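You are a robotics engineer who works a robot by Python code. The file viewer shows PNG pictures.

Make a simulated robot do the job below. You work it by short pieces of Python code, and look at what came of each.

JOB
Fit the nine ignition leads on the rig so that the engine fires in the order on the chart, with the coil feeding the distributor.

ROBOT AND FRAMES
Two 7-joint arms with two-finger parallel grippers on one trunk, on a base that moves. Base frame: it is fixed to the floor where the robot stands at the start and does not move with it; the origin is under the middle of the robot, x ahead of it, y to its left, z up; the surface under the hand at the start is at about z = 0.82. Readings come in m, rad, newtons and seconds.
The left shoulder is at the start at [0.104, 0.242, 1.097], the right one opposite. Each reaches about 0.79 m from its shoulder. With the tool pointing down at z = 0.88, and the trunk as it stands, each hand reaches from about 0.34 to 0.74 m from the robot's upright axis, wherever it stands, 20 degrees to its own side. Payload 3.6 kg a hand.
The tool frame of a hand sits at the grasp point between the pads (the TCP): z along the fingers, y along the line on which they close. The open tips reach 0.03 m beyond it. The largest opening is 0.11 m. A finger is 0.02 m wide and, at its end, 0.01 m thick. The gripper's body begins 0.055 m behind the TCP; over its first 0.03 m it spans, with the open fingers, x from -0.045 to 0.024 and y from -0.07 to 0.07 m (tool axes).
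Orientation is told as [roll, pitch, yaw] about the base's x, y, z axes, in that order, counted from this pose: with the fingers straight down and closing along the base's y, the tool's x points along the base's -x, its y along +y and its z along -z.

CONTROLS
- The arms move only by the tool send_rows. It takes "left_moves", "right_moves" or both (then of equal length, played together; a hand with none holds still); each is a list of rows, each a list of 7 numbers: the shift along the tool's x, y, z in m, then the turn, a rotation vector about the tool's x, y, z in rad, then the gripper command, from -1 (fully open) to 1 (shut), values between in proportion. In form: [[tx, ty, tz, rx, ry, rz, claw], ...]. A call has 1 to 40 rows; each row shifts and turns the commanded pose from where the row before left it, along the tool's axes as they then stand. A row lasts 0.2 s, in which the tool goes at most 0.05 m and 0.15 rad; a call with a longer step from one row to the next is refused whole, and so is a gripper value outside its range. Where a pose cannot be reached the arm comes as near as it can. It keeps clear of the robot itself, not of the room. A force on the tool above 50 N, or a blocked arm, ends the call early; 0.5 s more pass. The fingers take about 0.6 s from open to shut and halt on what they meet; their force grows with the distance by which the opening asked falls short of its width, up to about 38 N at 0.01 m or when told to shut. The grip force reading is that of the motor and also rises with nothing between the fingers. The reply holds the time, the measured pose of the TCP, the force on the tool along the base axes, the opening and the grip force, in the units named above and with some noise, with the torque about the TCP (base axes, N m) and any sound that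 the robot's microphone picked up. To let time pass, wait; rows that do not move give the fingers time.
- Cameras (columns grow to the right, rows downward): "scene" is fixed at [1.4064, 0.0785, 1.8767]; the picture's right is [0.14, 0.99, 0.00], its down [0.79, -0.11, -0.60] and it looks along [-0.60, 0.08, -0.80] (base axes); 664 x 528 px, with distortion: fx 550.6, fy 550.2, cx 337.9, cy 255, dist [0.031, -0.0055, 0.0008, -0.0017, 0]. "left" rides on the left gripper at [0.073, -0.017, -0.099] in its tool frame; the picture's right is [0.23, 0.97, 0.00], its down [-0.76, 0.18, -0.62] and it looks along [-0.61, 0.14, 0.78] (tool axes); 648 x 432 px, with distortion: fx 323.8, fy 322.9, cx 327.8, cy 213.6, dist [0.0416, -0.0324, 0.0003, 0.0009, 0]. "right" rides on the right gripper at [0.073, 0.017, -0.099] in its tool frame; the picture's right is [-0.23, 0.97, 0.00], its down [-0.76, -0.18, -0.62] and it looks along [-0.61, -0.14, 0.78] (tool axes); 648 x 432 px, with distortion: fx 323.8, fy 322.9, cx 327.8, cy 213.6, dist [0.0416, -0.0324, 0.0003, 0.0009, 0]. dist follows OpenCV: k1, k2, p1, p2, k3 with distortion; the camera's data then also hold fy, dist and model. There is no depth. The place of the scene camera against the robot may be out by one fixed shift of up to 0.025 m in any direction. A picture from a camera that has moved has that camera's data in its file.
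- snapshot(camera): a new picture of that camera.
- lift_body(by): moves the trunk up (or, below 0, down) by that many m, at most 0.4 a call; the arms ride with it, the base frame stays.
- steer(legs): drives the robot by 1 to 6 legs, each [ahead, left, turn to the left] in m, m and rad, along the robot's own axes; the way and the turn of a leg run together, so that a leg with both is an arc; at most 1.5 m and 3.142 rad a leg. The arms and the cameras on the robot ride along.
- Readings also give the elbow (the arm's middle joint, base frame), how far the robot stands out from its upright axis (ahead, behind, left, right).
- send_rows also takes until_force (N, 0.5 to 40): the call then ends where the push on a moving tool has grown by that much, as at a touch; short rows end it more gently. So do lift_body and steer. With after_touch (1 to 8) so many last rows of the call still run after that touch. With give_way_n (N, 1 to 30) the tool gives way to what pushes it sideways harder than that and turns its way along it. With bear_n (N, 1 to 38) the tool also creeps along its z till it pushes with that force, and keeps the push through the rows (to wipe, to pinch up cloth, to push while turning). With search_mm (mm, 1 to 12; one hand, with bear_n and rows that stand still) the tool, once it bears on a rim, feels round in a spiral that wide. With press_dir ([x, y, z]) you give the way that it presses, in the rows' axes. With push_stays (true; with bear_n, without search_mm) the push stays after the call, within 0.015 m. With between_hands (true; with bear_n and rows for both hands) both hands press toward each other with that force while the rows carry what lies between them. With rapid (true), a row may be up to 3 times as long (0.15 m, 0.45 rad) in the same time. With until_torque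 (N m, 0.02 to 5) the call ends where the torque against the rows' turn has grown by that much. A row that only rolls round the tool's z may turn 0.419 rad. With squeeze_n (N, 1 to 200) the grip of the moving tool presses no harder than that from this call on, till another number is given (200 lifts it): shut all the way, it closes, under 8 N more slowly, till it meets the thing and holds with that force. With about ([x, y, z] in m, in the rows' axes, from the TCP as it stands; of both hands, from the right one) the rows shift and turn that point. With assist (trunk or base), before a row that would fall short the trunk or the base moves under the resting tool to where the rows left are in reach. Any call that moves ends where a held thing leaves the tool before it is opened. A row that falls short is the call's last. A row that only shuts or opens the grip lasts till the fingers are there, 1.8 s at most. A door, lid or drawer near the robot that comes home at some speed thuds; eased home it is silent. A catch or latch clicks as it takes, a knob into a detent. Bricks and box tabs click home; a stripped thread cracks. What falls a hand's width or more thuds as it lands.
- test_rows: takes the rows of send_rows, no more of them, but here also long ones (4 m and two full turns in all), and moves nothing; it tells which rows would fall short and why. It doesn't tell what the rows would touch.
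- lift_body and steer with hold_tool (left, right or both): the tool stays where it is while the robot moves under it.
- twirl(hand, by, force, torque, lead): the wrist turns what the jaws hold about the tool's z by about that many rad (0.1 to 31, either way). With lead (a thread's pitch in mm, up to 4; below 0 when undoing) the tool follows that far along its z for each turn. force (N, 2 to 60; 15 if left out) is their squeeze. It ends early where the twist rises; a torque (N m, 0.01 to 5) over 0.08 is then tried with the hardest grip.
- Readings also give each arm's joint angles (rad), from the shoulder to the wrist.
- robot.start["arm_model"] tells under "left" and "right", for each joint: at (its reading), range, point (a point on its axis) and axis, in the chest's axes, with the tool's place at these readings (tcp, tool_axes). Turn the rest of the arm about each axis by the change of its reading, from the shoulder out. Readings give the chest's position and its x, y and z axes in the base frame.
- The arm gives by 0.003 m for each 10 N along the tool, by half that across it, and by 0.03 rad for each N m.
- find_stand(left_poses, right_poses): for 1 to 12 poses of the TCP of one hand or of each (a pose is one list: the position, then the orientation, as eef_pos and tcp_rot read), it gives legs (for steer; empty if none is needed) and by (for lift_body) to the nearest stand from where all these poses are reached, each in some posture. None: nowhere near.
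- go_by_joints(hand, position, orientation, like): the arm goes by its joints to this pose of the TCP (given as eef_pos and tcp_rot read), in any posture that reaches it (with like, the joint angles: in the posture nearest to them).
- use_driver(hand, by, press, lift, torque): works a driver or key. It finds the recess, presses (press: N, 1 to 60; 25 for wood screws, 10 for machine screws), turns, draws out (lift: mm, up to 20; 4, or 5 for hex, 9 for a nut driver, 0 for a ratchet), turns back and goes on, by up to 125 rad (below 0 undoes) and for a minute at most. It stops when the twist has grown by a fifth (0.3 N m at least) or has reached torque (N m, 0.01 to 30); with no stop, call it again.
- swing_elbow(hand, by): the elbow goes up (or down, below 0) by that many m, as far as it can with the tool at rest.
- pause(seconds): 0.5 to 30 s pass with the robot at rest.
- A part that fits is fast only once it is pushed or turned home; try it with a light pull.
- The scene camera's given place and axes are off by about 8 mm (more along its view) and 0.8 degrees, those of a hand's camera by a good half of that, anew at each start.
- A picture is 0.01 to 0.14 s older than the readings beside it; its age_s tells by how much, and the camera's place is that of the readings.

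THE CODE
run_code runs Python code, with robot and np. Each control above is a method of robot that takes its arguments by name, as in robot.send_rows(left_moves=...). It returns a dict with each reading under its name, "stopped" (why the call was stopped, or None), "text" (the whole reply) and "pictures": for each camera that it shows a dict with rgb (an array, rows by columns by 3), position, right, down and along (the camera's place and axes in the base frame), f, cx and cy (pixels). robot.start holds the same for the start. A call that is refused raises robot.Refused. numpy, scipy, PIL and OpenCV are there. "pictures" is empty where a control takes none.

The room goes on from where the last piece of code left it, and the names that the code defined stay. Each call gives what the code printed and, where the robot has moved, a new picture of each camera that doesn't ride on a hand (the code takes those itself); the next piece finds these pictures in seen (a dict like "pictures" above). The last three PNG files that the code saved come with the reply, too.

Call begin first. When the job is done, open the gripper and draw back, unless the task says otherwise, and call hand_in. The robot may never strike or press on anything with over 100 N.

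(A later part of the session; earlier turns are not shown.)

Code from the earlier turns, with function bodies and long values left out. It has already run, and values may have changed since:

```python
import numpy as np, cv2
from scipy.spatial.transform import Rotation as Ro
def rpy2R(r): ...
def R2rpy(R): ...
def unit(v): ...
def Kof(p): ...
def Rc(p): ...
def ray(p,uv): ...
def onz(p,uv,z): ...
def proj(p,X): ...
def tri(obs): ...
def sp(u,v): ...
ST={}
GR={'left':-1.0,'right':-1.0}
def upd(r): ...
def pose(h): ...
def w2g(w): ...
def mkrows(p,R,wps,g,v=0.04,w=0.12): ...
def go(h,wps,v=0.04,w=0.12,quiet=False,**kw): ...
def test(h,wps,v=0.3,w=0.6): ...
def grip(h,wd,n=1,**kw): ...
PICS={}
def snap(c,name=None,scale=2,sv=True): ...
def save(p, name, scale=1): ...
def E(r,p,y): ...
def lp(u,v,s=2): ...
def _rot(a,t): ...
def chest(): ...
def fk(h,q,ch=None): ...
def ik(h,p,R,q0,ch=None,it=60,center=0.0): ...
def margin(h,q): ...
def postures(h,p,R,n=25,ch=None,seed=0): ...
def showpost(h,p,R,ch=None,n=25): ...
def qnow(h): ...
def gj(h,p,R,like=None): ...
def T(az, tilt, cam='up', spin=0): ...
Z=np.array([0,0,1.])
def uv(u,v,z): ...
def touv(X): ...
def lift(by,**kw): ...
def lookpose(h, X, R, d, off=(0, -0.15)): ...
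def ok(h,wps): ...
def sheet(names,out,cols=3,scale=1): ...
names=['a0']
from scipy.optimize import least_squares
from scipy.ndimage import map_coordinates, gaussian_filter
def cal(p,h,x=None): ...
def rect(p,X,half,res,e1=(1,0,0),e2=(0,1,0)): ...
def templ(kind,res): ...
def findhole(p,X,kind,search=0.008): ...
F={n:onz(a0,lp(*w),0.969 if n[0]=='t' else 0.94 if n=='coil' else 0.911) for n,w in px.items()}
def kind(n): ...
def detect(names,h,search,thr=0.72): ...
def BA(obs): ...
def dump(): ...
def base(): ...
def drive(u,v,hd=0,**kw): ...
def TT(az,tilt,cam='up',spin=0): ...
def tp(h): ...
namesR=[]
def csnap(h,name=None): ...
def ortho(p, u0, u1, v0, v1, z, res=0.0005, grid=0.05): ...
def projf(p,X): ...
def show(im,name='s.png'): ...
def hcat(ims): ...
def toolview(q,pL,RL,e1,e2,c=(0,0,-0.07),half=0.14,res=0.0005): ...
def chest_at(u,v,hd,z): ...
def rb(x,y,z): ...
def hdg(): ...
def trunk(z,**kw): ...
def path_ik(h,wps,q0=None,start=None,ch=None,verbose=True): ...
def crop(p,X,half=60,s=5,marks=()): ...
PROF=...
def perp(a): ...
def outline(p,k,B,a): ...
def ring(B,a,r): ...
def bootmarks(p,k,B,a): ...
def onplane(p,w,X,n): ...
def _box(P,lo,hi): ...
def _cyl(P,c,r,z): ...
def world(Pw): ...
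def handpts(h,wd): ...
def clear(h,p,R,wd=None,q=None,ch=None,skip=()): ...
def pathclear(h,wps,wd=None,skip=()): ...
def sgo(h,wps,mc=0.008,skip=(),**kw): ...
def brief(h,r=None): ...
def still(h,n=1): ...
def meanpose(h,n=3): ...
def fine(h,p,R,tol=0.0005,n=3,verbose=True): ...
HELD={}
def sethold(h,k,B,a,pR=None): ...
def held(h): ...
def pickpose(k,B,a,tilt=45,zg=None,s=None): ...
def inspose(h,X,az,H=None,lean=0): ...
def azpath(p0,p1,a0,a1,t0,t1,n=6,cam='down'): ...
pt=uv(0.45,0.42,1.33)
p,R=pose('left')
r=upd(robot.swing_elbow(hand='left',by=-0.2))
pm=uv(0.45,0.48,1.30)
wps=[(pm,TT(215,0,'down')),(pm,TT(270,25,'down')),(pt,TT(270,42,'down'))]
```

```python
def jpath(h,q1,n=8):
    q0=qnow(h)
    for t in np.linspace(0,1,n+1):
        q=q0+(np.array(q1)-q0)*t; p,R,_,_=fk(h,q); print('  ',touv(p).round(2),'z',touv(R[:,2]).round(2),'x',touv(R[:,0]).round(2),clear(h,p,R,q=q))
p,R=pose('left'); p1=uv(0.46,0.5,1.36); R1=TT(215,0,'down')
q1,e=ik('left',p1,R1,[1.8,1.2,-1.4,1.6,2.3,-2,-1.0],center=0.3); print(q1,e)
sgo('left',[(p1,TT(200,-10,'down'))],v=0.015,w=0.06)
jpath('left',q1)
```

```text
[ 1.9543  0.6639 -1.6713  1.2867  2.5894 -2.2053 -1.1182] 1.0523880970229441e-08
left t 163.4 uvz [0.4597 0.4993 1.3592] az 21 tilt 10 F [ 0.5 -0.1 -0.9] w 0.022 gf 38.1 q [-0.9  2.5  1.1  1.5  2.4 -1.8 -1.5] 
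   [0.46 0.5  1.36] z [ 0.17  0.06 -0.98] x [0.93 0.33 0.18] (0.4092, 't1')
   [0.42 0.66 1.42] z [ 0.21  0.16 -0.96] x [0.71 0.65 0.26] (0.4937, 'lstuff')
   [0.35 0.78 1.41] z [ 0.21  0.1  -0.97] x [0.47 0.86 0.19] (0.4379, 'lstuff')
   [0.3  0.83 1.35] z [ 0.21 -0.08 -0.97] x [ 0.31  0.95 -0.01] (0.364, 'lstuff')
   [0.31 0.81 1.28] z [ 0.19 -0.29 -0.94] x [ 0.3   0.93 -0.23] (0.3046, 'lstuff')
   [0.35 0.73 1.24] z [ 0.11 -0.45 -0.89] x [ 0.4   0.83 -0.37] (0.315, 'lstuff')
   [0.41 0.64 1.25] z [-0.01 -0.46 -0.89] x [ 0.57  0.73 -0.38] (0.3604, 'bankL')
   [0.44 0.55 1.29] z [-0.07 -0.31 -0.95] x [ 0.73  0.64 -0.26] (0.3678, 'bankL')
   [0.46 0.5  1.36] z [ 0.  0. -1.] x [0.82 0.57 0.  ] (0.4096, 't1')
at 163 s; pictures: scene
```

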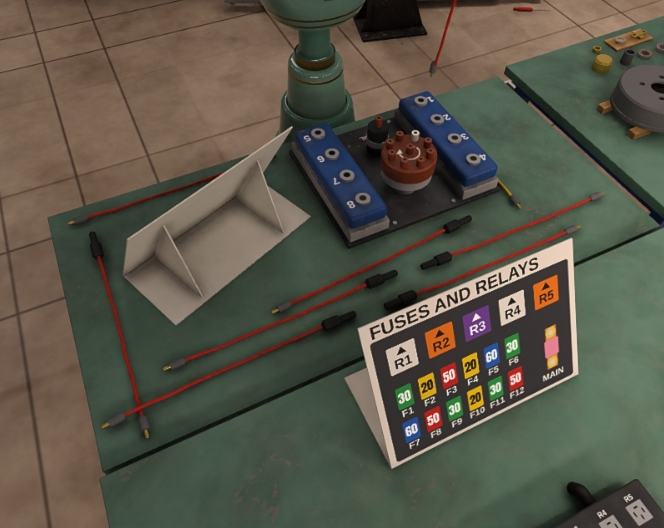

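```python
trunk(1.48)
p1=uv(0.40,0.52,1.42)
q1,e=ik('left',p1,R1,q1,center=0.3); print(q1,e)
gj('left',p1,R1,like=q1)
pt=uv(0.45,0.44,1.40)
wps=[(uv(0.45,0.48,1.40),TT(250,15,'down')),(pt,TT(270,40,'down'))]
path_ik('left',wps); print(ok('left',wps))
```

```text
chest [-0.1217, 0.2053, 1.4792] [0.9544, 0.2984, -0.0084] None
[ 1.9787  0.8665 -1.7256  1.6169  2.5624 -2.1171 -1.0542] 7.049010923007842e-09
Traceback (most recent call last):
  File "code31", line 5, in <module>
    gj('left',p1,R1,like=q1)
    ~~^^^^^^^^^^^^^^^^^^^^^^
Refused: it found no way there; nothing moved
at 169 s; pictures: scene
```

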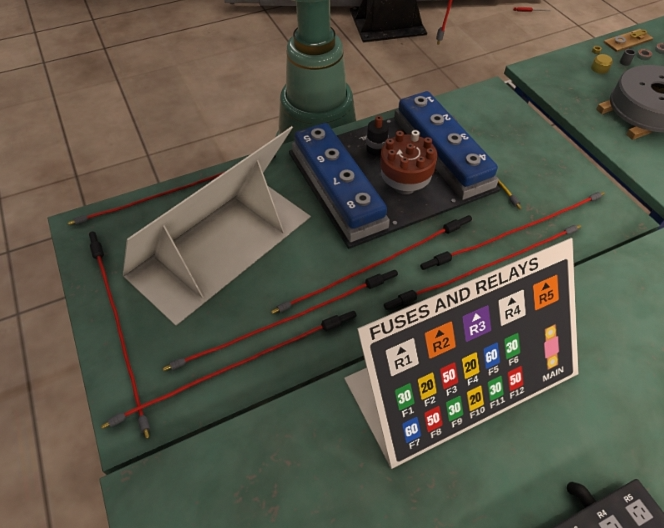

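```python
p1=uv(0.25,0.74,1.40); R1=TT(215,-10,'down')
sgo('left',[(p1,R1)],v=0.015,w=0.06)
q1,e=ik('left',p1,R1,[1.8,1.4,-1.4,1.6,2.3,-2,-1.0],center=0.3); print(q1,e)
gj('left',p1,R1,like=q1)
wps=[(uv(0.40,0.55,1.38),TT(240,10,'down')),(pt,TT(270,40,'down'))]
path_ik('left',wps); print(ok('left',wps))
```

```text
left t 175.1 uvz [0.2494 0.7387 1.4014] az 35 tilt 10 F [-1.   0.6 -1.4] w 0.022 gf 37.5 q [-0.2  1.4  0.7  2.   2.5 -2.6 -1.2] 
[ 1.0448  1.7226 -0.7598  2.0019  2.3292 -2.0847 -1.5134] 1.0730976269310728e-08
left t 177.7 uvz [0.2496 0.7398 1.3994] az 35 tilt 10 F [-0.5  0.1 -0.7] w 0.022 gf 37.9 q [ 0.9  1.8 -0.6  2.   2.3 -2.  -1.5] 
   [ 1.63  0.95 -1.36  1.53  2.59 -2.27 -0.64] m 0.25 e 0.0000 elbow [0.17 0.71 1.5 ]
   [ 1.31  0.79 -1.16  1.43  2.42 -1.63 -0.5 ] m 0.25 e 0.0000 elbow [0.2  0.68 1.43]
(True, 'every row is in reach')
at 178 s; pictures: scene
```

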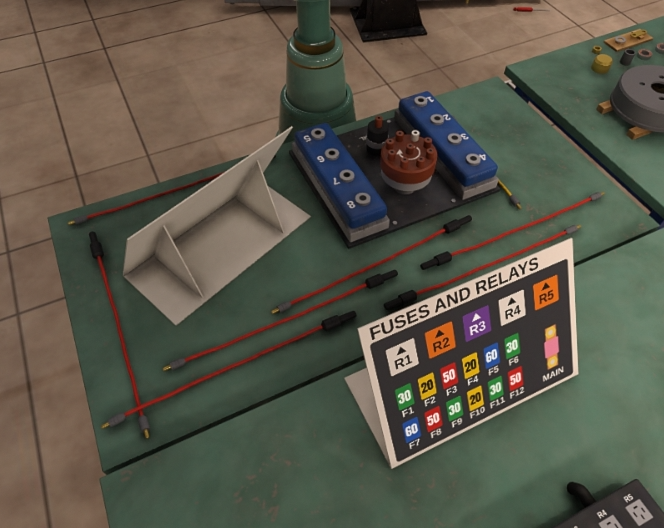

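```python
sgo('left',wps,v=0.015,w=0.06)
p2=uv(0.33,-0.02,1.25); R2=TT(63,45,'down')
o=showpost('right',p2,R2)
```

```text
left t 186.3 uvz [0.4506 0.4199 1.3306] az -90 tilt 40 F [-0.2 -0.6 -0.7] w 0.022 gf 37.6 q [ 1.2  0.7 -0.9  1.4  2.4 -1.8 -0.4] 
[ 1.12  1.38 -1.4   2.11 -1.59  0.77  2.36] m 0.4 elbow [ 0.13 -0.28  1.45]
[ 0.17  0.98 -0.17  2.11  1.87 -1.42 -0.15] m 0.4 elbow [ 0.1  -0.25  1.31]
[ 0.7   1.34 -0.94  2.11  1.92 -0.89 -0.32] m 0.4 elbow [ 0.13 -0.28  1.42]
[-0.78  2.13  0.2   2.11 -0.27  0.24  1.55] m 0.37 elbow [ 0.18 -0.23  1.58]
[-0.76  2.21  0.12  2.11  0.21  0.24  1.1 ] m 0.35 elbow [ 0.19 -0.21  1.6 ]
[-0.74  2.33  0.04  2.11 -2.3  -0.32 -2.34] m 0.24 elbow [ 0.2  -0.19  1.62]
[ 2.02 -0.3   2.42  2.11  1.25  1.82 -0.28] m 0.11 elbow [0.22 0.13 1.59]
[ 1.95 -0.36  2.34  2.11 -0.64 -1.95 -2.18] m 0.04 elbow [0.21 0.15 1.57]
[0.27 0.13 0.37 2.11 2.81 2.86 0.98] m 0.0 elbow [ 0.08 -0.04  1.19]
at 186 s; pictures: scene
```

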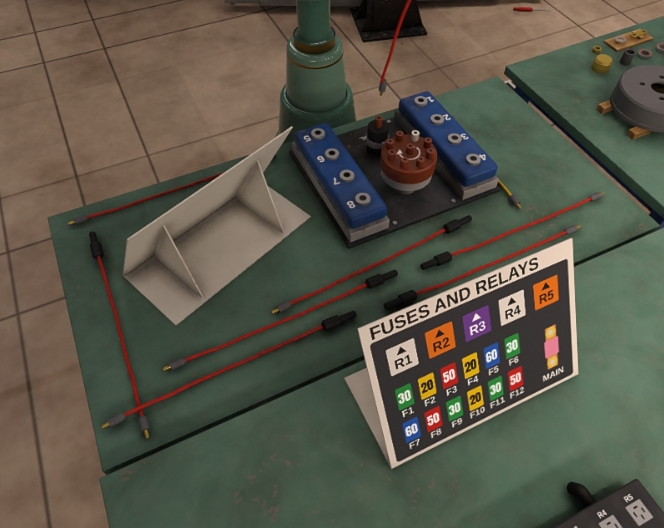

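```python
sgo('left',[(uv(0.45,0.44,1.40),None)],v=0.01)
p2=uv(0.33,0.04,1.25)
gj('right',p2,R2,like=[0.7,1.2,-0.9,2.11,1.92,-0.95,-0.3])
upd(robot.pause(seconds=5))
q=csnap('right','g0'); upd(robot.pause(seconds=0.6)); q1=csnap('right','g1'); 
show(hcat([q['rgb'],q1['rgb']]))
```

```text
left t 191.8 uvz [0.4498 0.4401 1.3981] az -90 tilt 40 F [-0.8 -0.5 -0.6] w 0.022 gf 38.3 q [ 1.3  0.8 -1.   1.4  2.5 -1.9 -0.3] 
right t 195.1 uvz [0.3295 0.0399 1.2506] az 63 tilt 45 F [0.3 0.  0.3] w 0.1098 gf 0.2 q [ 0.9  1.2 -1.2  2.2  1.7 -0.9 -0. ]
at 201 s; pictures: scene, s.png
```

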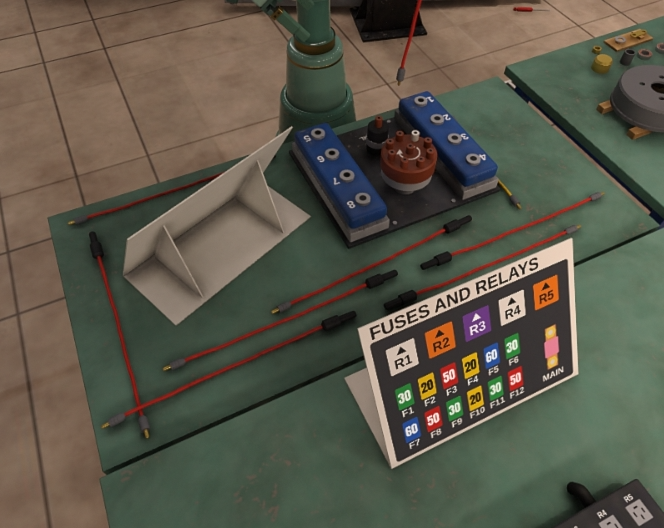

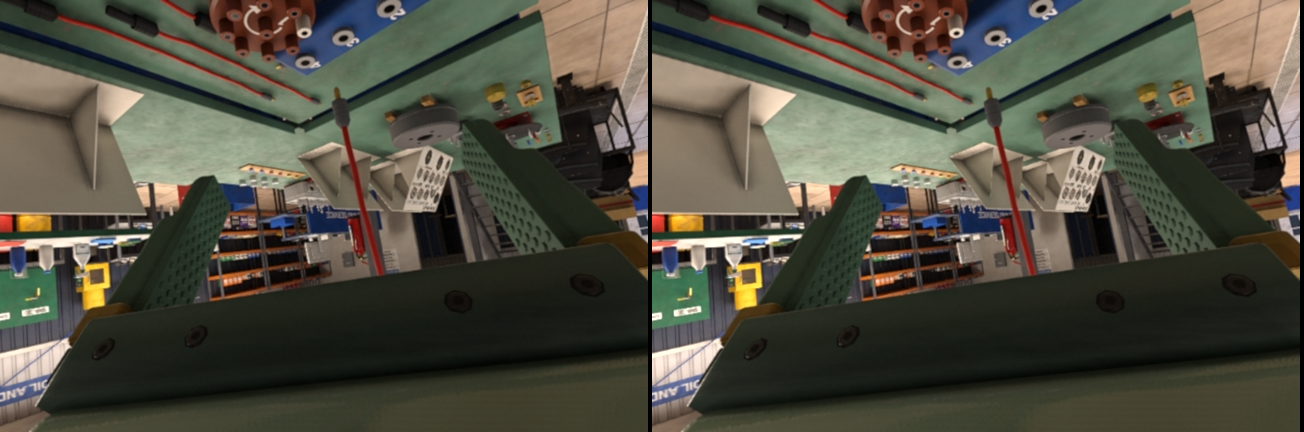

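```python
lib12=r'''
def scn(): return cal(robot.snapshot(camera='scene')['pictures']['scene'],'scene')
def edgemodel(p,k,B,a,parts):
    # points on the outline, with outward directions
    v=unit(B-p['position']); e=unit(np.cross(a,v)); f=np.cross(e,a)   # f: away from the camera, across the axis
    pr=PROF[k]; Rb=pr[2][1]; rs=pr[3][1]; Ls=pr[5][0]; P=[];N=[]
    def side(s,r):
        c=B+s*a; d=c-p['position']; d=d-a*(d@a); D=np.linalg.norm(d); d/=D; ee=np.cross(a,d); sn=r/D
        for sg in(1,-1):
            n=sg*ee*np.sqrt(1-sn*sn)-d*sn; P.append(c+r*n);N.append(n)
    if 'body' in parts:
        for s in np.linspace(pr[1][0]+0.002,-0.002,9): side(s,Rb)
    if 'front' in parts:
        for s in np.linspace(-0.005,-0.002,2): side(s,Rb)
    if 'stem' in parts:
        for s in np.linspace(0.005,pr[4][0]-0.002,9 if k=='b' else 6): side(s,rs)
        for i in range(2): P.append(B+(Ls-TIPR[k])*a+TIPR[k]*unit(a-v*(a@v))*1.0);N.append(unit(a-v*(a@v)))
    if 'face' in parts:
        sg=1 if (a@v)<0 else -1
        for t in ([-0.8,-0.7,0.7,0.8] if k=='b' else [-0.8,-0.7,-0.6,0.6,0.7,0.8]):
            P.append(B+Rb*(t*e+sg*np.sqrt(1-t*t)*f));N.append(a)
    if 'cable' in parts:
        for s in np.linspace(pr[0][0]-0.004,pr[0][0]-0.012,3): side(s,0.0035)
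    return np.array(P),np.array(N)
TIPR={'b':0.004,'g':0.003}
def fitboot(ps,k,B,a,parts=('body','stem','face'),rngs=(5,3,2),pri=(0.01,0.3),planes=(),verbose=True):
    B=np.array(B,float);a=unit(a);B0=B.copy();a0=a.copy();e,f=perp(a0)
    def un(x): return B0+x[:3],unit(a0+x[3]*e+x[4]*f)
    x=np.zeros(5); ims=[gaussian_filter(np.sqrt(p['rgb'].astype(float)),(0.6,0.6,0)) for p in ps]
    for rg in rngs:
        B,a=un(x); obs=[]
        for p,im in zip(ps,ims):
            P,N=edgemodel(p,k,B,a,parts); w=projf(p,P); n=projf(p,P+N*1e-3)-w; n/=np.linalg.norm(n,axis=1)[:,None]
            t=np.arange(-rg-0.5,rg+0.51,0.25); s=w[:,None]+t[None,:,None]*n[:,None]
            c=np.stack([map_coordinates(im[...,j],[s[...,1],s[...,0]],order=1,mode='nearest') for j in range(3)],-1)
            g=np.linalg.norm(c[:,4:]-c[:,:-4],axis=2); tt=t[2:-2]
            gw=g*np.exp(-0.5*(tt/(rg*1.2))**2); j=gw.argmax(1); gm=g[np.arange(len(j)),j]
            wt=np.clip((gm-0.25)/0.6,0,1)*(j>0)*(j<len(tt)-1)*(w[:,0]>2)*(w[:,0]<p['rgb'].shape[1]-3)*(w[:,1]>2)
            obs.append((w+tt[j][:,None]*n,n,wt))
        def res(x):
            B,a=un(x); out=[]
            for p,(w,n,wt) in zip(ps,obs):
                P,_=edgemodel(p,k,B,a,parts); out.append(wt*((projf(p,P)-w)*n).sum(1)/0.5)
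            pl=[(np.dot(B+s*a-X,nn))/sd for s,X,nn,sd in planes]
            return np.r_[np.concatenate(out),x[:3]/pri[0],x[3:]/pri[1],pl]
        s=least_squares(res,x,loss='cauchy',x_scale=[1e-3]*3+[0.03]*2); x=s.x
    B,a=un(x); r=res(x)[:-5-len(planes)]*0.5
    if verbose: print('fit',k,touv(B),touv(a),'med res %.2f'%np.median(np.abs(r[r!=0])),'n',int((r!=0).sum()),'/',len(r))
    return B,a
def bshow(ps,k,B,a,size=400,name='s.png',extra=()):
    ims=[]
    for p in ps:
        c=B+a*(0 if k=='b' else -0.008); half=int((0.052 if k=='b' else 0.034)*p['f']/np.linalg.norm(c-p['position'])); s=max(1,int(round(size/2/half)))
        ims.append(crop(p,c,half,s,bootmarks(p,k,B,a)+list(extra)))
    im=hcat(ims)
    if name: show(im,name)
    return im
'''
open('lib12.py','w').write(lib12); exec(lib12)
s1=scn()
tip,e=tri([(q1,(338.5,87)),(s1,(399,85))]); rear,e2=tri([(q1,(344,127)),(s1,(403,67))]); print(touv(tip),e,touv(rear),e2,np.linalg.norm(tip-rear))
a=unit(tip-rear);B=tip-0.015*a
B,a=fitboot([q1,s1],'g',B,a,rngs=(3,2))
ps=[]
for az in (100,55):
    R=TT(az,35,'down'); p=lookpose('right',B,R,0.22,(0,-0.25)); print(touv(p))
    sgo('right',[(p,R)]); upd(robot.pause(seconds=1)); ps.append(csnap('right'))
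B,a=fitboot(ps,'g',B,a,rngs=(7,4,2))
_=bshow(ps+[scn()],'g',B,a)
```

```text
[0.4344 0.2399 1.0806] [0.1, 0.1] [0.437  0.2431 1.1277] [1.1, 0.6] 0.047360789030470814
fit g [0.4361 0.2377 1.0977] [-0.0309 -0.0956 -0.9949] med res 0.28 n 76 / 76
[0.4453 0.1666 1.1706]
right t 202.5 uvz [0.4453 0.1677 1.1687] az 100 tilt 35 F [-0.3  0.5 -0.5] w 0.1098 gf 0.2 q [ 1.1  0.4 -1.3  1.2  2.1 -1.4 -0.7] 
[0.3924 0.1809 1.1706]
right t 205.3 uvz [0.3915 0.1816 1.1735] az 55 tilt 35 F [-0.8 -0.3  0.4] w 0.1098 gf 0.2 q [ 1.   0.6 -1.4  1.8  1.3 -1.1  0.6] 
fit g [0.4355 0.239  1.0976] [-0.0133 -0.105  -0.9944] med res 0.28 n 76 / 76
at 206 s; pictures: scene, s.png
```

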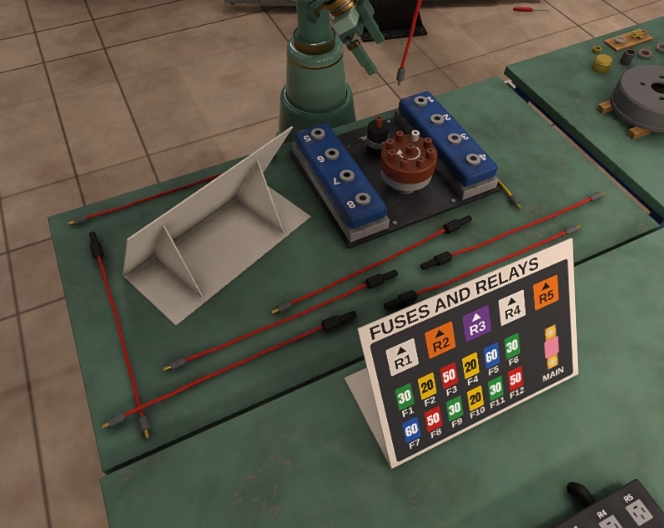

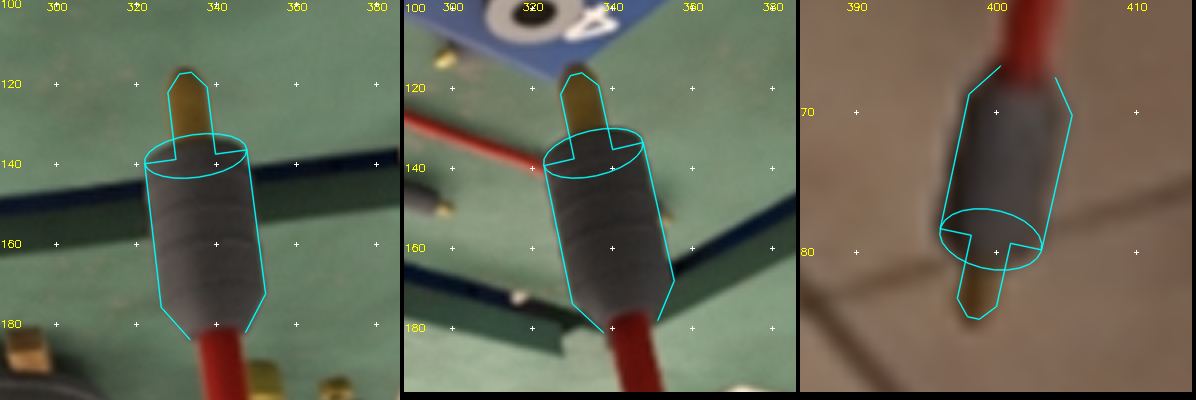

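```python
PROF['g']=[(-0.030,0.0045),(-0.024,0.0084),(0,0.0084),(0,0.0033),(0.013,0.0033),(0.016,0.001)]
lib13=r'''
def alignz(a):
    ax=np.cross(-Z,a); s=np.linalg.norm(ax); return np.eye(3) if s<1e-9 else _rot(ax/s,np.arctan2(s,-a[2]))
def grabpose(k,B,a,az,al=40,zg=0.021):
    R=alignz(a)@TT(az,al,'down'); r=np.radians(al)
    s=(0.03-zg)*np.cos(r)+0.01*np.sin(r)+(0.003 if k=='g' else 0.005)
    return B-s*a-R[:,2]*zg,R
def go2(wl,wr,v=0.03,w=0.1,mc=0.008,skip=(),**kw):
    # both hands, the same number of waypoints each
    for h,wp in(('left',wl),('right',wr)):
        c=pathclear(h,wp,skip=skip)
        if c[0]<mc: raise Exception('clearance %s %s'%(h,c))
    rows={'left':[],'right':[]}; cur={h:pose(h) for h in rows}
    for a,b in zip(wl,wr):
        tg={h:(cur[h][0] if x[0] is None else np.array(x[0]),cur[h][1] if x[1] is None else x[1]) for h,x in(('left',a),('right',b))}
        n=max(len(mkrows(*cur[h],[tg[h]],0,v,w)[0]) for h in rows)
        for h in rows:
            p,R=cur[h];p1,R1=tg[h];rv=Ro.from_matrix(R.T@R1).as_rotvec()/n;dR=Ro.from_rotvec(rv).as_matrix()
            for i in range(n): rows[h].append([*map(float,R.T@(p1-p)/n),*map(float,rv),GR[h]]);R=R@dR
        cur=tg
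    for i in range(0,len(rows['left']),40):
        a=dict(left_moves=rows['left'][i:i+40],right_moves=rows['right'][i:i+40])
        t=robot.test_rows(**a)['text']
        if not t.startswith('every'): raise Exception(t)
        r=upd(robot.send_rows(**a,**kw))
        if r['stopped']: break
    brief('left',r);brief('right',r)
    if r['stopped']: raise Exception(r['stopped'])
'''
open('lib13.py','w').write(lib13); exec(lib13)
p,R=grabpose('g',B,a,63); back=-(R[:,2]-a*(R[:,2]@a)); back=unit(back)
grip('right',0.05,2)
sgo('right',[(p+back*0.05,R)]); sgo('right',[(p+back*0.008,R)],v=0.015)
for i in range(3):
    p0,Rm=meanpose('right',3); e=p-p0; print((touv(e)*1000).round(1))
    upd(robot.send_rows(right_moves=[[*map(float,Rm.T@e),*map(float,Ro.from_matrix(Rm.T@R).as_rotvec()),GR['right']]]))
p0,Rm=meanpose('right',3); print((touv(p-p0)*1000).round(1))
q=csnap('right'); _=bshow([q,scn()],'g',B,a)
```

```text
right t 207.3 uvz [0.3931 0.1806 1.1727] az 55 tilt 35 F [-0.4  0.7 -0.2] w 0.0499 gf 0.1 q [ 1.   0.6 -1.4  1.8  1.3 -1.1  0.6] 
right t 208.2 uvz [0.4063 0.1867 1.1365] az 60 tilt 35 F [ 0.1 -0.3 -0.7] w 0.0499 gf 0.1 q [ 1.   0.6 -1.4  1.7  1.3 -1.   0.3] 
right t 209.3 uvz [0.4276 0.224  1.1319] az 60 tilt 34 F [ 0.5  0.9 -0.1] w 0.0499 gf 0.1 q [ 1.   0.4 -1.4  1.5  1.3 -1.   0.3] 
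[ 2.3  6.5 -0.6]
[1.6 1.3 0.4]
[-0.6 -0.3  0.1]
[0.4 1.1 0.6]
at 215 s; pictures: scene, s.png
```

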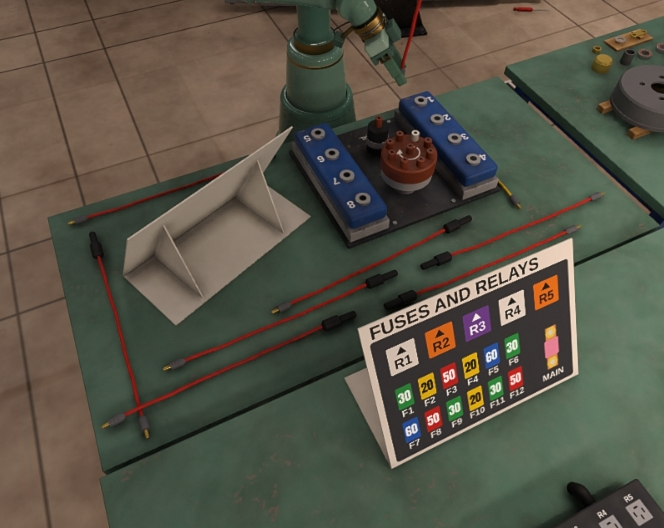

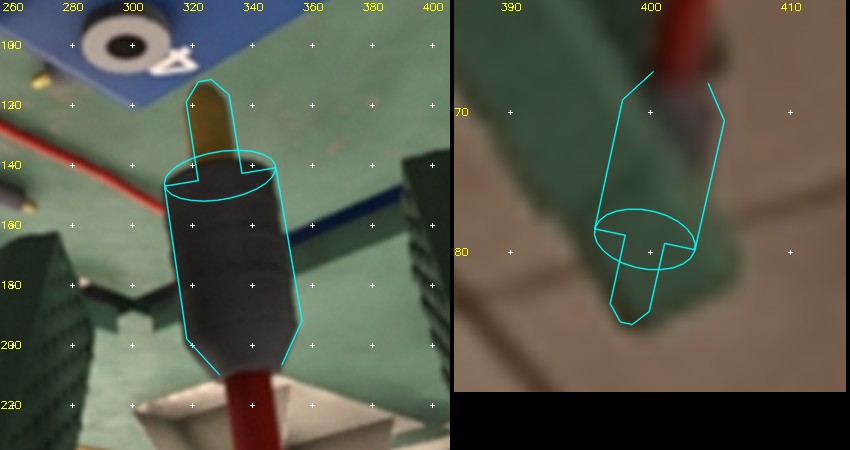

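```python
TC={}
for h,nms in (('left',names),('right',namesR)):
    ps=[];Rs=[]
    for nm in nms[1:]:
        P=PICS[nm]; c=cal(P,h); p=np.array(P['st'][h+'_eef_pos']); R=rpy2R(P['st'][h+'_tcp_rot'])
        ps.append(R.T@(c['position']-p)); Rs.append(R.T@Rc(c))
    TC[h]=(np.mean(ps,0),Ro.from_matrix(np.array(Rs)).mean().as_matrix()); print(h,TC[h],np.std(ps,0))
lib14=r'''
def tcam(p,h):
    q=dict(p); q['position']=TC[h][0]; q['right'],q['down'],q['along']=TC[h][1].T; return q
def incam(p,h):
    # a picture, with its camera placed in the tool frame of hand h (at the present pose)
    o,R=pose(h); q=dict(p); q['position']=R.T@(p['position']-o)
    for k in('right','down','along'): q[k]=R.T@p[k]
    return q
def inhand(h,others=(),name='s.png',upd_=True,pri=(0.003,0.06)):
    H=HELD[h]; ps=[tcam(csnap(h),h)]+list(others); ey=np.array([0,1.,0]); o=np.zeros(3)
    B,a=fitboot(ps,H['k'],H['B'],H['a'],parts=('front','stem','face') ,rngs=(7,4,2),pri=pri,planes=[(0,o,ey,0.0006),(-0.025,o,ey,0.0006)],verbose=False)
    print(h,'in hand B',B,'dB mm',((B-H['B'])*1e3).round(1),'a',a,'alpha %.1f'%np.degrees(np.arctan2(a[0],a[2])),'tip',B+a*PROF[H['k']][5][0])
    if upd_: H['B'],H['a']=B,a
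    return bshow(ps,H['k'],B,a,name=name)
'''
open('lib14.py','w').write(lib14); exec(lib14)
pR=meanpose('right'); grip('right',0,3,squeeze_n=200)
sethold('right','g',B,a,pR)
show(hcat([inhand('right',name=None,upd_=False),inhand('left',name=None,upd_=False)]))
```

```text
left (array([ 0.0694, -0.0143, -0.0922]), array([[ 0.222 , -0.7618, -0.6086],
       [ 0.975 ,  0.1771,  0.1339],
       [ 0.0057, -0.6231,  0.7821]])) [0.0007 0.0005 0.0007]
right (array([ 0.0741,  0.0138, -0.0999]), array([[-0.2228, -0.7653, -0.6039],
       [ 0.9749, -0.1746, -0.1384],
       [ 0.0005, -0.6196,  0.7849]])) [0.0005 0.0007 0.001 ]
right t 216.7 uvz [0.4293 0.2296 1.1301] az 60 tilt 34 F [ 0.   0.7 -0.9] w 0.0153 gf 38.1 q [ 1.   0.4 -1.4  1.5  1.3 -1.   0.3] 
in hand [0.0091 0.0001 0.0337] [ 0.6389 -0.0025  0.7693] alpha 39.7
right in hand B [0.0086 0.0001 0.0362] dB mm [-0.5  0.1  2.5] a [0.6621 0.0075 0.7494] alpha 41.5 tip [0.0192 0.0002 0.0482]
left in hand B [ 0.0121 -0.0003  0.0318] dB mm [ 1.4 -0.3 -6.4] a [ 0.7258 -0.0029  0.6879] alpha 46.5 tip [ 0.0411 -0.0004  0.0593]
at 217 s; pictures: scene, s.png
```

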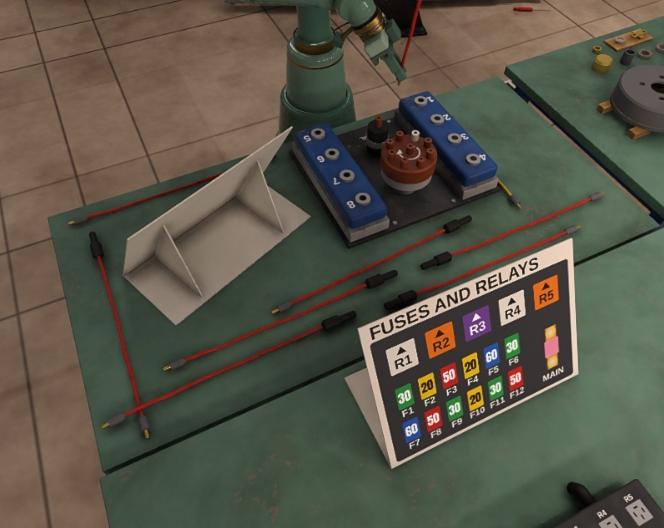

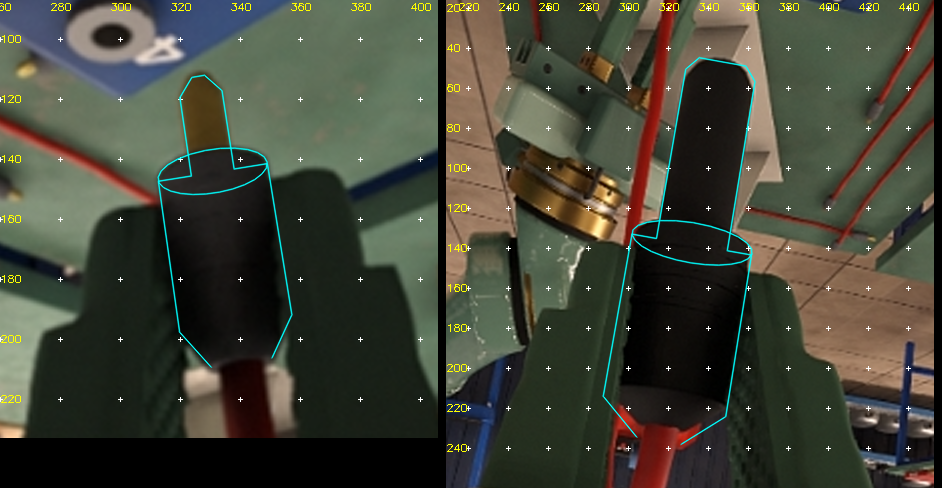

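```python
def inspose(h,X,az,H=None):
    H=H or HELD[h]; a=H['a']
    al=np.degrees(np.arctan2(a[0],a[2])); R=TT(az,al,'down'); R=alignz(R@a).T@R
    return X-R@H['B'],R
go2([inspose('left',uv(0.46,0.42,1.28),-70),inspose('left',uv(0.48,0.38,1.15),-45)],[inspose('right',uv(0.45,0.22,1.13),55),inspose('right',uv(0.48,0.23,1.15),45)],v=0.012,w=0.05)
upd(robot.pause(seconds=1))
ql=csnap('left');qr=csnap('right')
show(hcat([ql['rgb'][::-1,::-1],qr['rgb'][::-1,::-1]]),'s2.png')
show(hcat([inhand('right',[incam(ql,'right')],name=None,upd_=False),inhand('left',[incam(qr,'left')],name=None,upd_=False)]))
```

```text
left t 221.1 uvz [0.4664 0.3927 1.186 ] az -45 tilt 45 F [ 0.3  0.5 -0.7] w 0.022 gf 37.9 q [ 0.8  0.7 -0.9  1.7  1.3 -1.   0.2] 
right t 221.1 uvz [0.4699 0.22   1.1833] az 45 tilt 39 F [ 0.  -0.6 -0.6] w 0.0153 gf 38.1 q [ 1.1  0.4 -1.3  1.6  1.2 -1.1  0.7] 
right in hand B [0.0094 0.0002 0.0337] dB mm [ 0.3  0.2 -0. ] a [0.6219 0.0076 0.7831] alpha 38.5 tip [0.0193 0.0003 0.0462]
left in hand B [ 0.012  -0.      0.0374] dB mm [ 1.3 -0.  -0.8] a [0.6731 0.0064 0.7395] alpha 42.3 tip [0.0389 0.0003 0.067 ]
at 222 s; pictures: scene, s2.png, s.png
```

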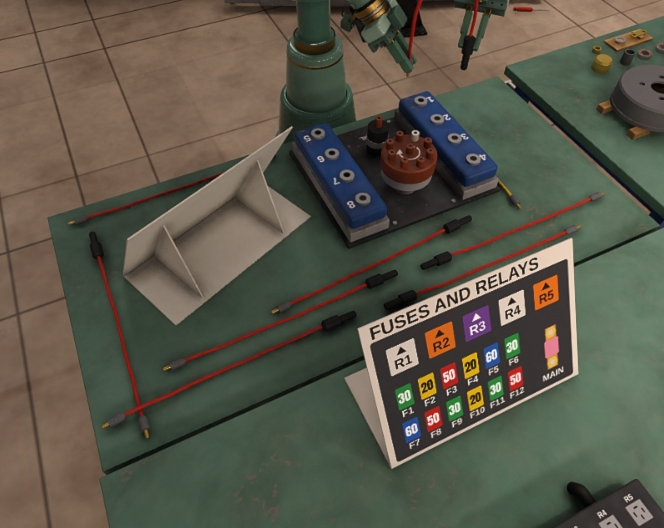

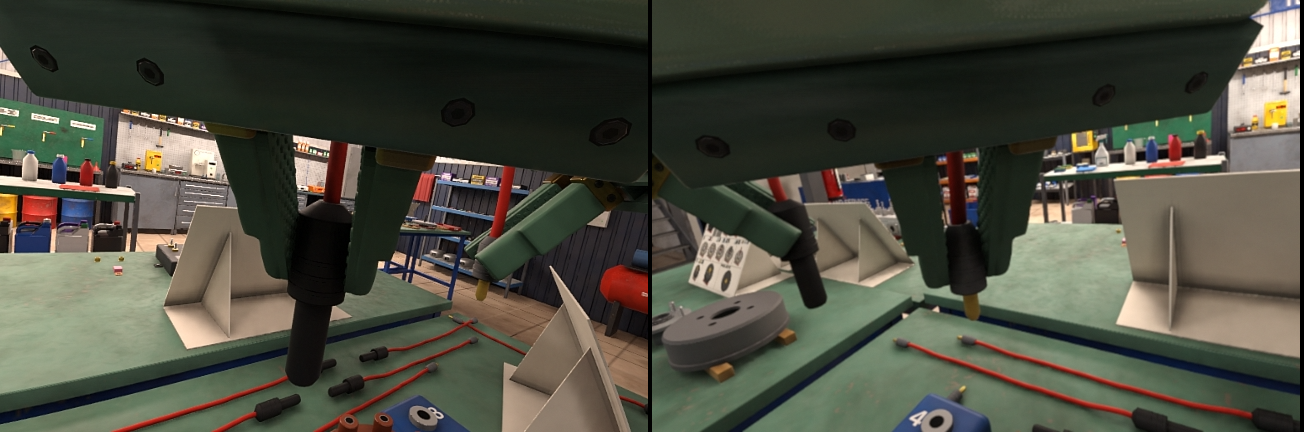

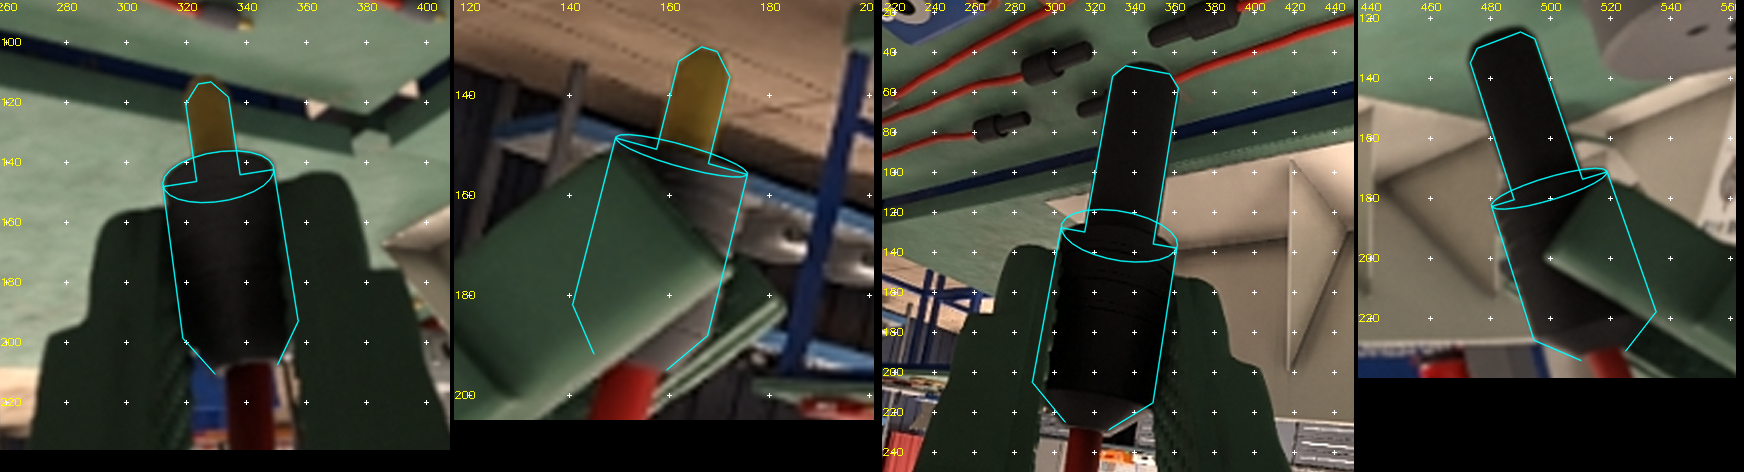

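```python
PROF['b']=[(-0.040,0.0045),(-0.033,0.012),(0,0.012),(0,0.0075),(0.039,0.0075),(0.042,0.005)]
HELD['left']['B']=np.array([0.0389,0,0.067])-0.042*HELD['left']['a']
ql=csnap('left');qr=csnap('right')
inhand('right',[incam(ql,'right')],name=None);inhand('left',[incam(qr,'left')],name=None)
trunk(1.27,hold_tool='both')
drive(-0.01,0.23,0,hold_tool='both')
brief('left');brief('right')
for h,n,az in(('left','w4',-55),('right','t2',45)):
    p,R=inspose(h,F[n],az); print(ok(h,[(p+Z*0.05,R),(p,R)]),pathclear(h,[(p+Z*0.05,R),(p,R)]))
```

```text
right in hand B [0.0094 0.0002 0.0335] dB mm [ 0.3  0.2 -0.2] a [0.6117 0.0072 0.7911] alpha 37.7 tip [0.0192 0.0003 0.0462]
left in hand B [0.0105 0.0002 0.0359] dB mm [ 1.2  0.2 -1.3] a [0.6744 0.0029 0.7384] alpha 42.4 tip [0.0388 0.0003 0.0669]
chest [-0.0973, 0.2129, 1.2735] [0.9512, 0.2974, -0.0819] None
base uv [-0.0092  0.2311] 0.2 None
left t 227.4 uvz [0.4666 0.3933 1.1837] az -45 tilt 45 F [-0.5 -0.9 -0.7] w 0.022 gf 37.9 q [ 1.2  0.9 -0.9  2.2  1.7 -1.5  0.7] 
right t 227.4 uvz [0.4704 0.2226 1.1828] az 45 tilt 39 F [ 0.2 -0.5 -0.7] w 0.0153 gf 37.6 q [ 1.5  0.5 -1.2  2.   1.6 -1.6  1.1] 
(True, 'every row is in reach') (0.0047, 'w4')
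(True, 'every row is in reach') (0.0024, 't2')
at 228 s; pictures: scene
```

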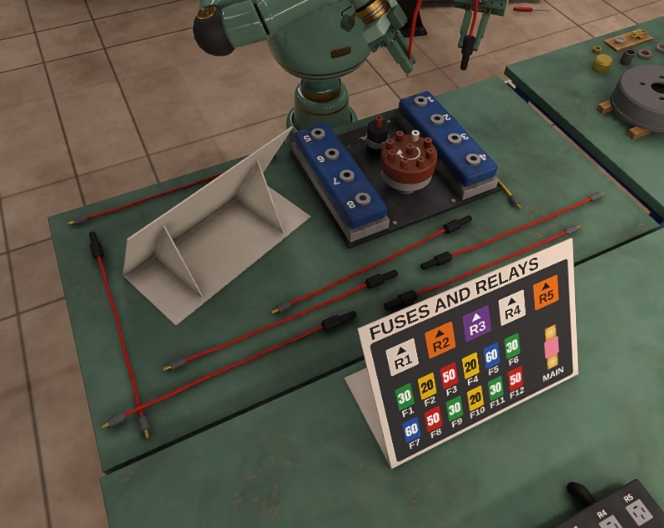

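```python
lib15=r'''
def Lst(h): return PROF[HELD[h]['k']][5][0]
def tiperr(h,n,cnt=3):
    p,R=meanpose(h,cnt); H=HELD[h]; a=R@H['a']; tip=p+R@H['B']+a*Lst(h)
    return tip-F[n],a,p,R
def align(h,n,gap=0.004,tol=0.0005,it=6):
    for i in range(it+1):
        e,a,p,R=tiperr(h,n); e=e-Z*gap
        tl=np.degrees(np.arccos(min(1,-a[2])))
        if (np.linalg.norm(e[:2])<tol and tl<0.8) or i==it: break
        assert np.linalg.norm(e)<0.012
        Rn=alignz(a).T@R if tl>0.5 else R; H=HELD[h]; t=H['B']+H['a']*Lst(h)
        d=-e*(1 if i==0 else 0.8)+(R-Rn)@t
        upd(robot.send_rows(**{h+'_moves':[[*map(float,R.T@d),*map(float,Ro.from_matrix(R.T@Rn).as_rotvec()),GR[h]],[0,0,0,0,0,0,GR[h]]]}))
    print('align',n,i,(touv(e)*1e3).round(1),'tilt %.1f'%tl)
def sockview(h,n,cams=None,name='s.png',size=400):
    B,a=held(h); k=HELD[h]['k']; ims=[]
    for c in cams or [h]:
        q=csnap(c); half=int((0.04 if k=='b' else 0.028)*q['f']/np.linalg.norm(F[n]-q['position']))
        im=crop(q,F[n]+Z*0.01,half,max(1,round(size/2/half)),[outline(q,k,B,a),ring(F[n],Z,0.0083 if n[0]=='w' else 0.004),ring(F[n],Z,0.0177 if n[0]=='w' else 0.009)])
        ims.append(im[::-1,::-1])
    im=hcat(ims)
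    if name: show(im,name)
    return im
def down(h,n,dist,force,step=0.002,**kw):
    p,R=pose(h); m=int(np.ceil(abs(dist)/step)); d=R.T@(-Z*dist/m)
    r=upd(robot.send_rows(**{h+'_moves':[[*map(float,d),0,0,0,GR[h]]]*m},until_force=force,**kw))
    B,a=held(h); e=B-F[n]
    snd=[l for l in r['text'].split('\n') if 'sound' in l.lower() or 'heard' in l.lower() or 'click' in l.lower()]
    print('  down: face over socket mm',(touv(e)*1e3).round(1),'F',touv(ST[h+'_contact_force']).round(1),'w',ST[h+'_width'],(r['stopped'] or '')[:70],snd)
    return r,e
'''
open('lib15.py','w').write(lib15); exec(lib15)
go2([inspose('left',F['w4']+Z*0.12,-55),inspose('left',F['w4']+Z*0.047,-55)],[inspose('right',F['t2']+Z*0.11,45),inspose('right',F['t2']+Z*0.05,45)],v=0.012,w=0.05)
align('left','w4')
_=sockview('left','w4',['left','right'])
```

```text
left t 232.1 uvz [0.568  0.4016 0.9964] az -55 tilt 43 F [ 0.6  0.9 -1.7] w 0.022 gf 38.5 q [ 0.9  0.7 -0.9  1.5  1.6 -1.2 -0.1] 
right t 232.1 uvz [0.5492 0.2594 1.0522] az 44 tilt 38 F [-0.1 -0.7 -0.9] w 0.0153 gf 38.2 q [ 1.3  0.3 -1.3  1.5  1.3 -1.3  0.8] 
align w4 6 [-1.9  0.5  1. ] tilt 0.2
at 242 s; pictures: scene, s.png
```

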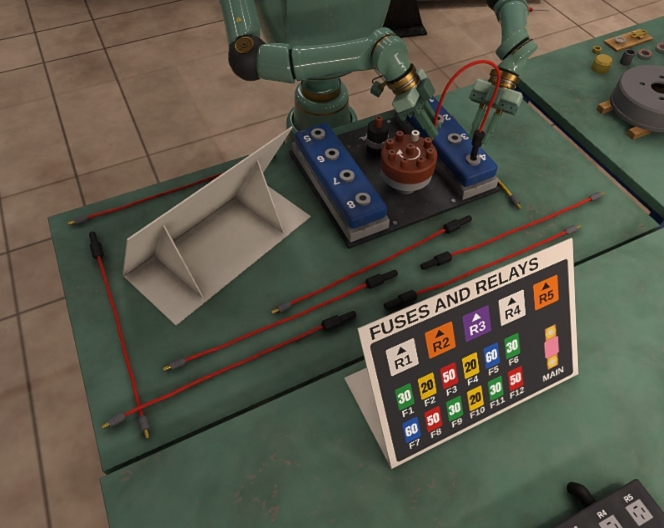

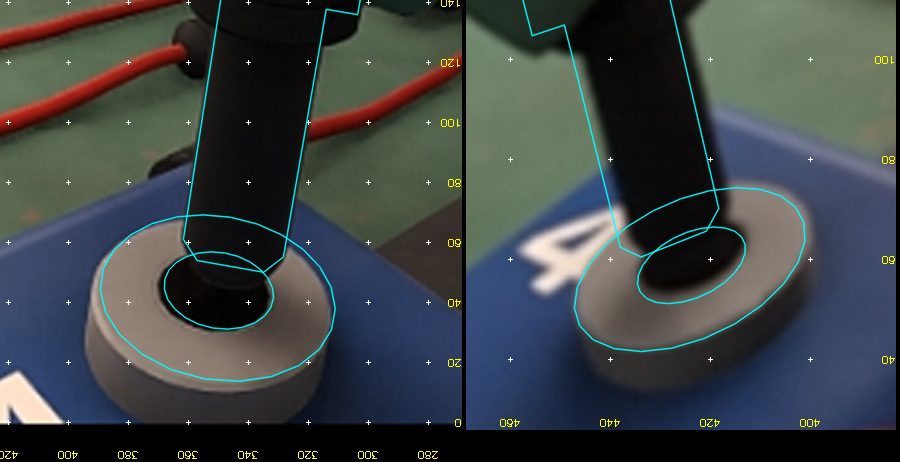

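```python
p,R=pose('left'); go('left',[(p+Z*0.01,R)])
def rd(h,n=4):
    L=[]
    for i in range(n):
        still(h); B,a=held(h); L.append(touv(B+a*Lst(h)-F['w4'])*1e3)
    return np.array(L)
L=rd('left',12); print(L.round(1).T)
for d in [(1,0,0)]*4+[(-1,0,0)]*4+[(0,1,0)]*3+[(0,-1,0)]*3:
    p,R=pose('left'); upd(robot.send_rows(left_moves=[[*map(float,R.T@uv(*d)*1e-3),0,0,0,1]]))
    L=rd('left',5); print(d,L.mean(0).round(1),L.std(0).round(1))
```

```text
left t 242.4 uvz [0.5652 0.4034 1.0035] az -55 tilt 43 F [ 0.1  0.4 -0.4] w 0.022 gf 37.5 q [ 1.   0.7 -0.9  1.5  1.6 -1.2 -0.1] 
[[-3.1 -3.2 -3.2 -3.2 -3.2 -3.2 -3.2 -3.2 -3.2 -3.2 -3.2 -3.2]
 [ 1.3  1.4  1.3  1.3  1.3  1.4  1.4  1.4  1.4  1.4  1.4  1.4]
 [13.  12.9 12.8 12.8 12.8 12.8 12.8 12.9 12.8 12.8 12.8 12.8]]
(1, 0, 0) [-1.3  1.6 13.8] [0. 0. 0.]
(1, 0, 0) [-0.6  1.7 14.1] [0. 0. 0.]
(1, 0, 0) [ 1.   0.9 14.4] [0. 0. 0.]
(1, 0, 0) [ 1.9  0.5 14.8] [0. 0. 0.]
(-1, 0, 0) [ 0.1  1.4 13.7] [0.1 0.1 0. ]
(-1, 0, 0) [ 0.4  0.8 13.7] [0.1 0.  0.1]
(-1, 0, 0) [-1.3 -0.5 13.3] [0.1 0.1 0. ]
(-1, 0, 0) [-2.4 -0.4 14.8] [0.  0.1 0. ]
(0, 1, 0) [-2.7  0.5 14.3] [0. 0. 0.]
(0, 1, 0) [-2.7  0.5 14.3] [0. 0. 0.]
(0, 1, 0) [-2.9  2.7 14.1] [0. 0. 0.]
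(0, -1, 0) [-1.2  2.2 14.7] [0. 0. 0.]
(0, -1, 0) [-1.8  1.4 13.5] [0. 0. 0.]
(0, -1, 0) [-0.2  1.4 14.7] [0. 0. 0.]
at 274 s; pictures: scene
```

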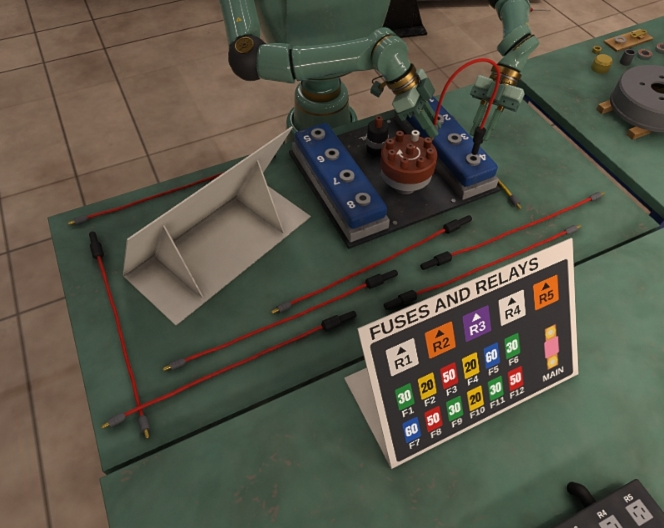

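```python
def shift(q0,q1,box):
    x0,y0,x1,y1=box; a=cv2.cvtColor(q0['rgb'],cv2.COLOR_RGB2GRAY).astype(np.float32); b=cv2.cvtColor(q1['rgb'],cv2.COLOR_RGB2GRAY).astype(np.float32)
    M=np.array([[1,0,x0],[0,1,y0]],np.float32)
    _,M=cv2.findTransformECC(a[y0:y1,x0:x1],b,M,cv2.MOTION_TRANSLATION,(3,100,1e-5))
    return M[:,2]-[x0,y0]
q0=csnap('left'); w=proj(q0,F['w4']); print(w, np.linalg.norm(F['w4']-q0['position']))
box=(int(w[0])-45,max(2,int(w[1])-22),int(w[0])+45,int(w[1])+16)
p0,R0_=pose('left'); cum=np.zeros(3)
def tcpcam(h,p,R,q):
    c=dict(q); c['position']=p+R@TC[h][0]; c['right'],c['down'],c['along']=(R@TC[h][1]).T; return c
w0=proj(tcpcam('left',p0,R0_,q0),F['w4'])
for d in [(0,1,0),(0,1,0),(0,-1,0),(0,-1,0),(0,-0.5,0),(0,-0.5,0),(0,1,0),(1,0,0),(-1,0,0),(0,0,-1),(0,0,1)]:
    cum+=np.array(d)*1e-3
    upd(robot.send_rows(left_moves=[[*[x*1e-3 for x in d],0,0,0,1],[0,0,0,0,0,0,1]])); q=csnap('left'); p,R=pose('left')
    print(d,'seen',shift(q0,q,box).round(1),'commanded',(proj(tcpcam('left',p0+R0_@cum,R0_,q),F['w4'])-w0).round(1),'reading',(proj(tcpcam('left',p,R,q),F['w4'])-w0).round(1),'campose',(proj(q,F['w4'])-w).round(1))
```

```text
[352.6945  23.5245] 0.17228724299630327
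(0, 1, 0) seen [-1.   0.4] commanded [-2.1 -0.6] reading [1.  2.3] campose [-1.4  3.1]
(0, 1, 0) seen [-2.6 -0.2] commanded [-4.3 -1.1] reading [0.4 3.6] campose [-1.1 -1.4]
(0, -1, 0) seen [-2.6 -0.7] commanded [-2.1 -0.6] reading [0.8 2.8] campose [-1.  -1.8]
(0, -1, 0) seen [-0.7 -1. ] commanded [0. 0.] reading [2.7 1.2] campose [ 3.3 -3.6]
(0, -0.5, 0) seen [ 0.3 -0.8] commanded [1.1 0.3] reading [5.9 1. ] campose [ 0.9 -2.1]
(0, -0.5, 0) seen [1.8 0.5] commanded [2.1 0.6] reading [5.3 3.5] campose [3.4 2.5]
(0, 1, 0) seen [0.6 1.1] commanded [0. 0.] reading [3.5 4.4] campose [3.6 1.5]
(1, 0, 0) seen [0.3 1.5] commanded [-0.6  2.5] reading [3.3 4.7] campose [1.5 0.7]
(-1, 0, 0) seen [1.5 2.1] commanded [0. 0.] reading [5. 4.] campose [ 3.8 -1.7]
(0, 0, -1) seen [ 2.4 -0.3] commanded [-0.1 -0.4] reading [ 9.1 -0.2] campose [ 3.9 -0.1]
(0, 0, 1) seen [0.7 0.3] commanded [0. 0.] reading [2.5 2.1] campose [ 0.5 -0.8]
at 280 s; pictures: scene
```

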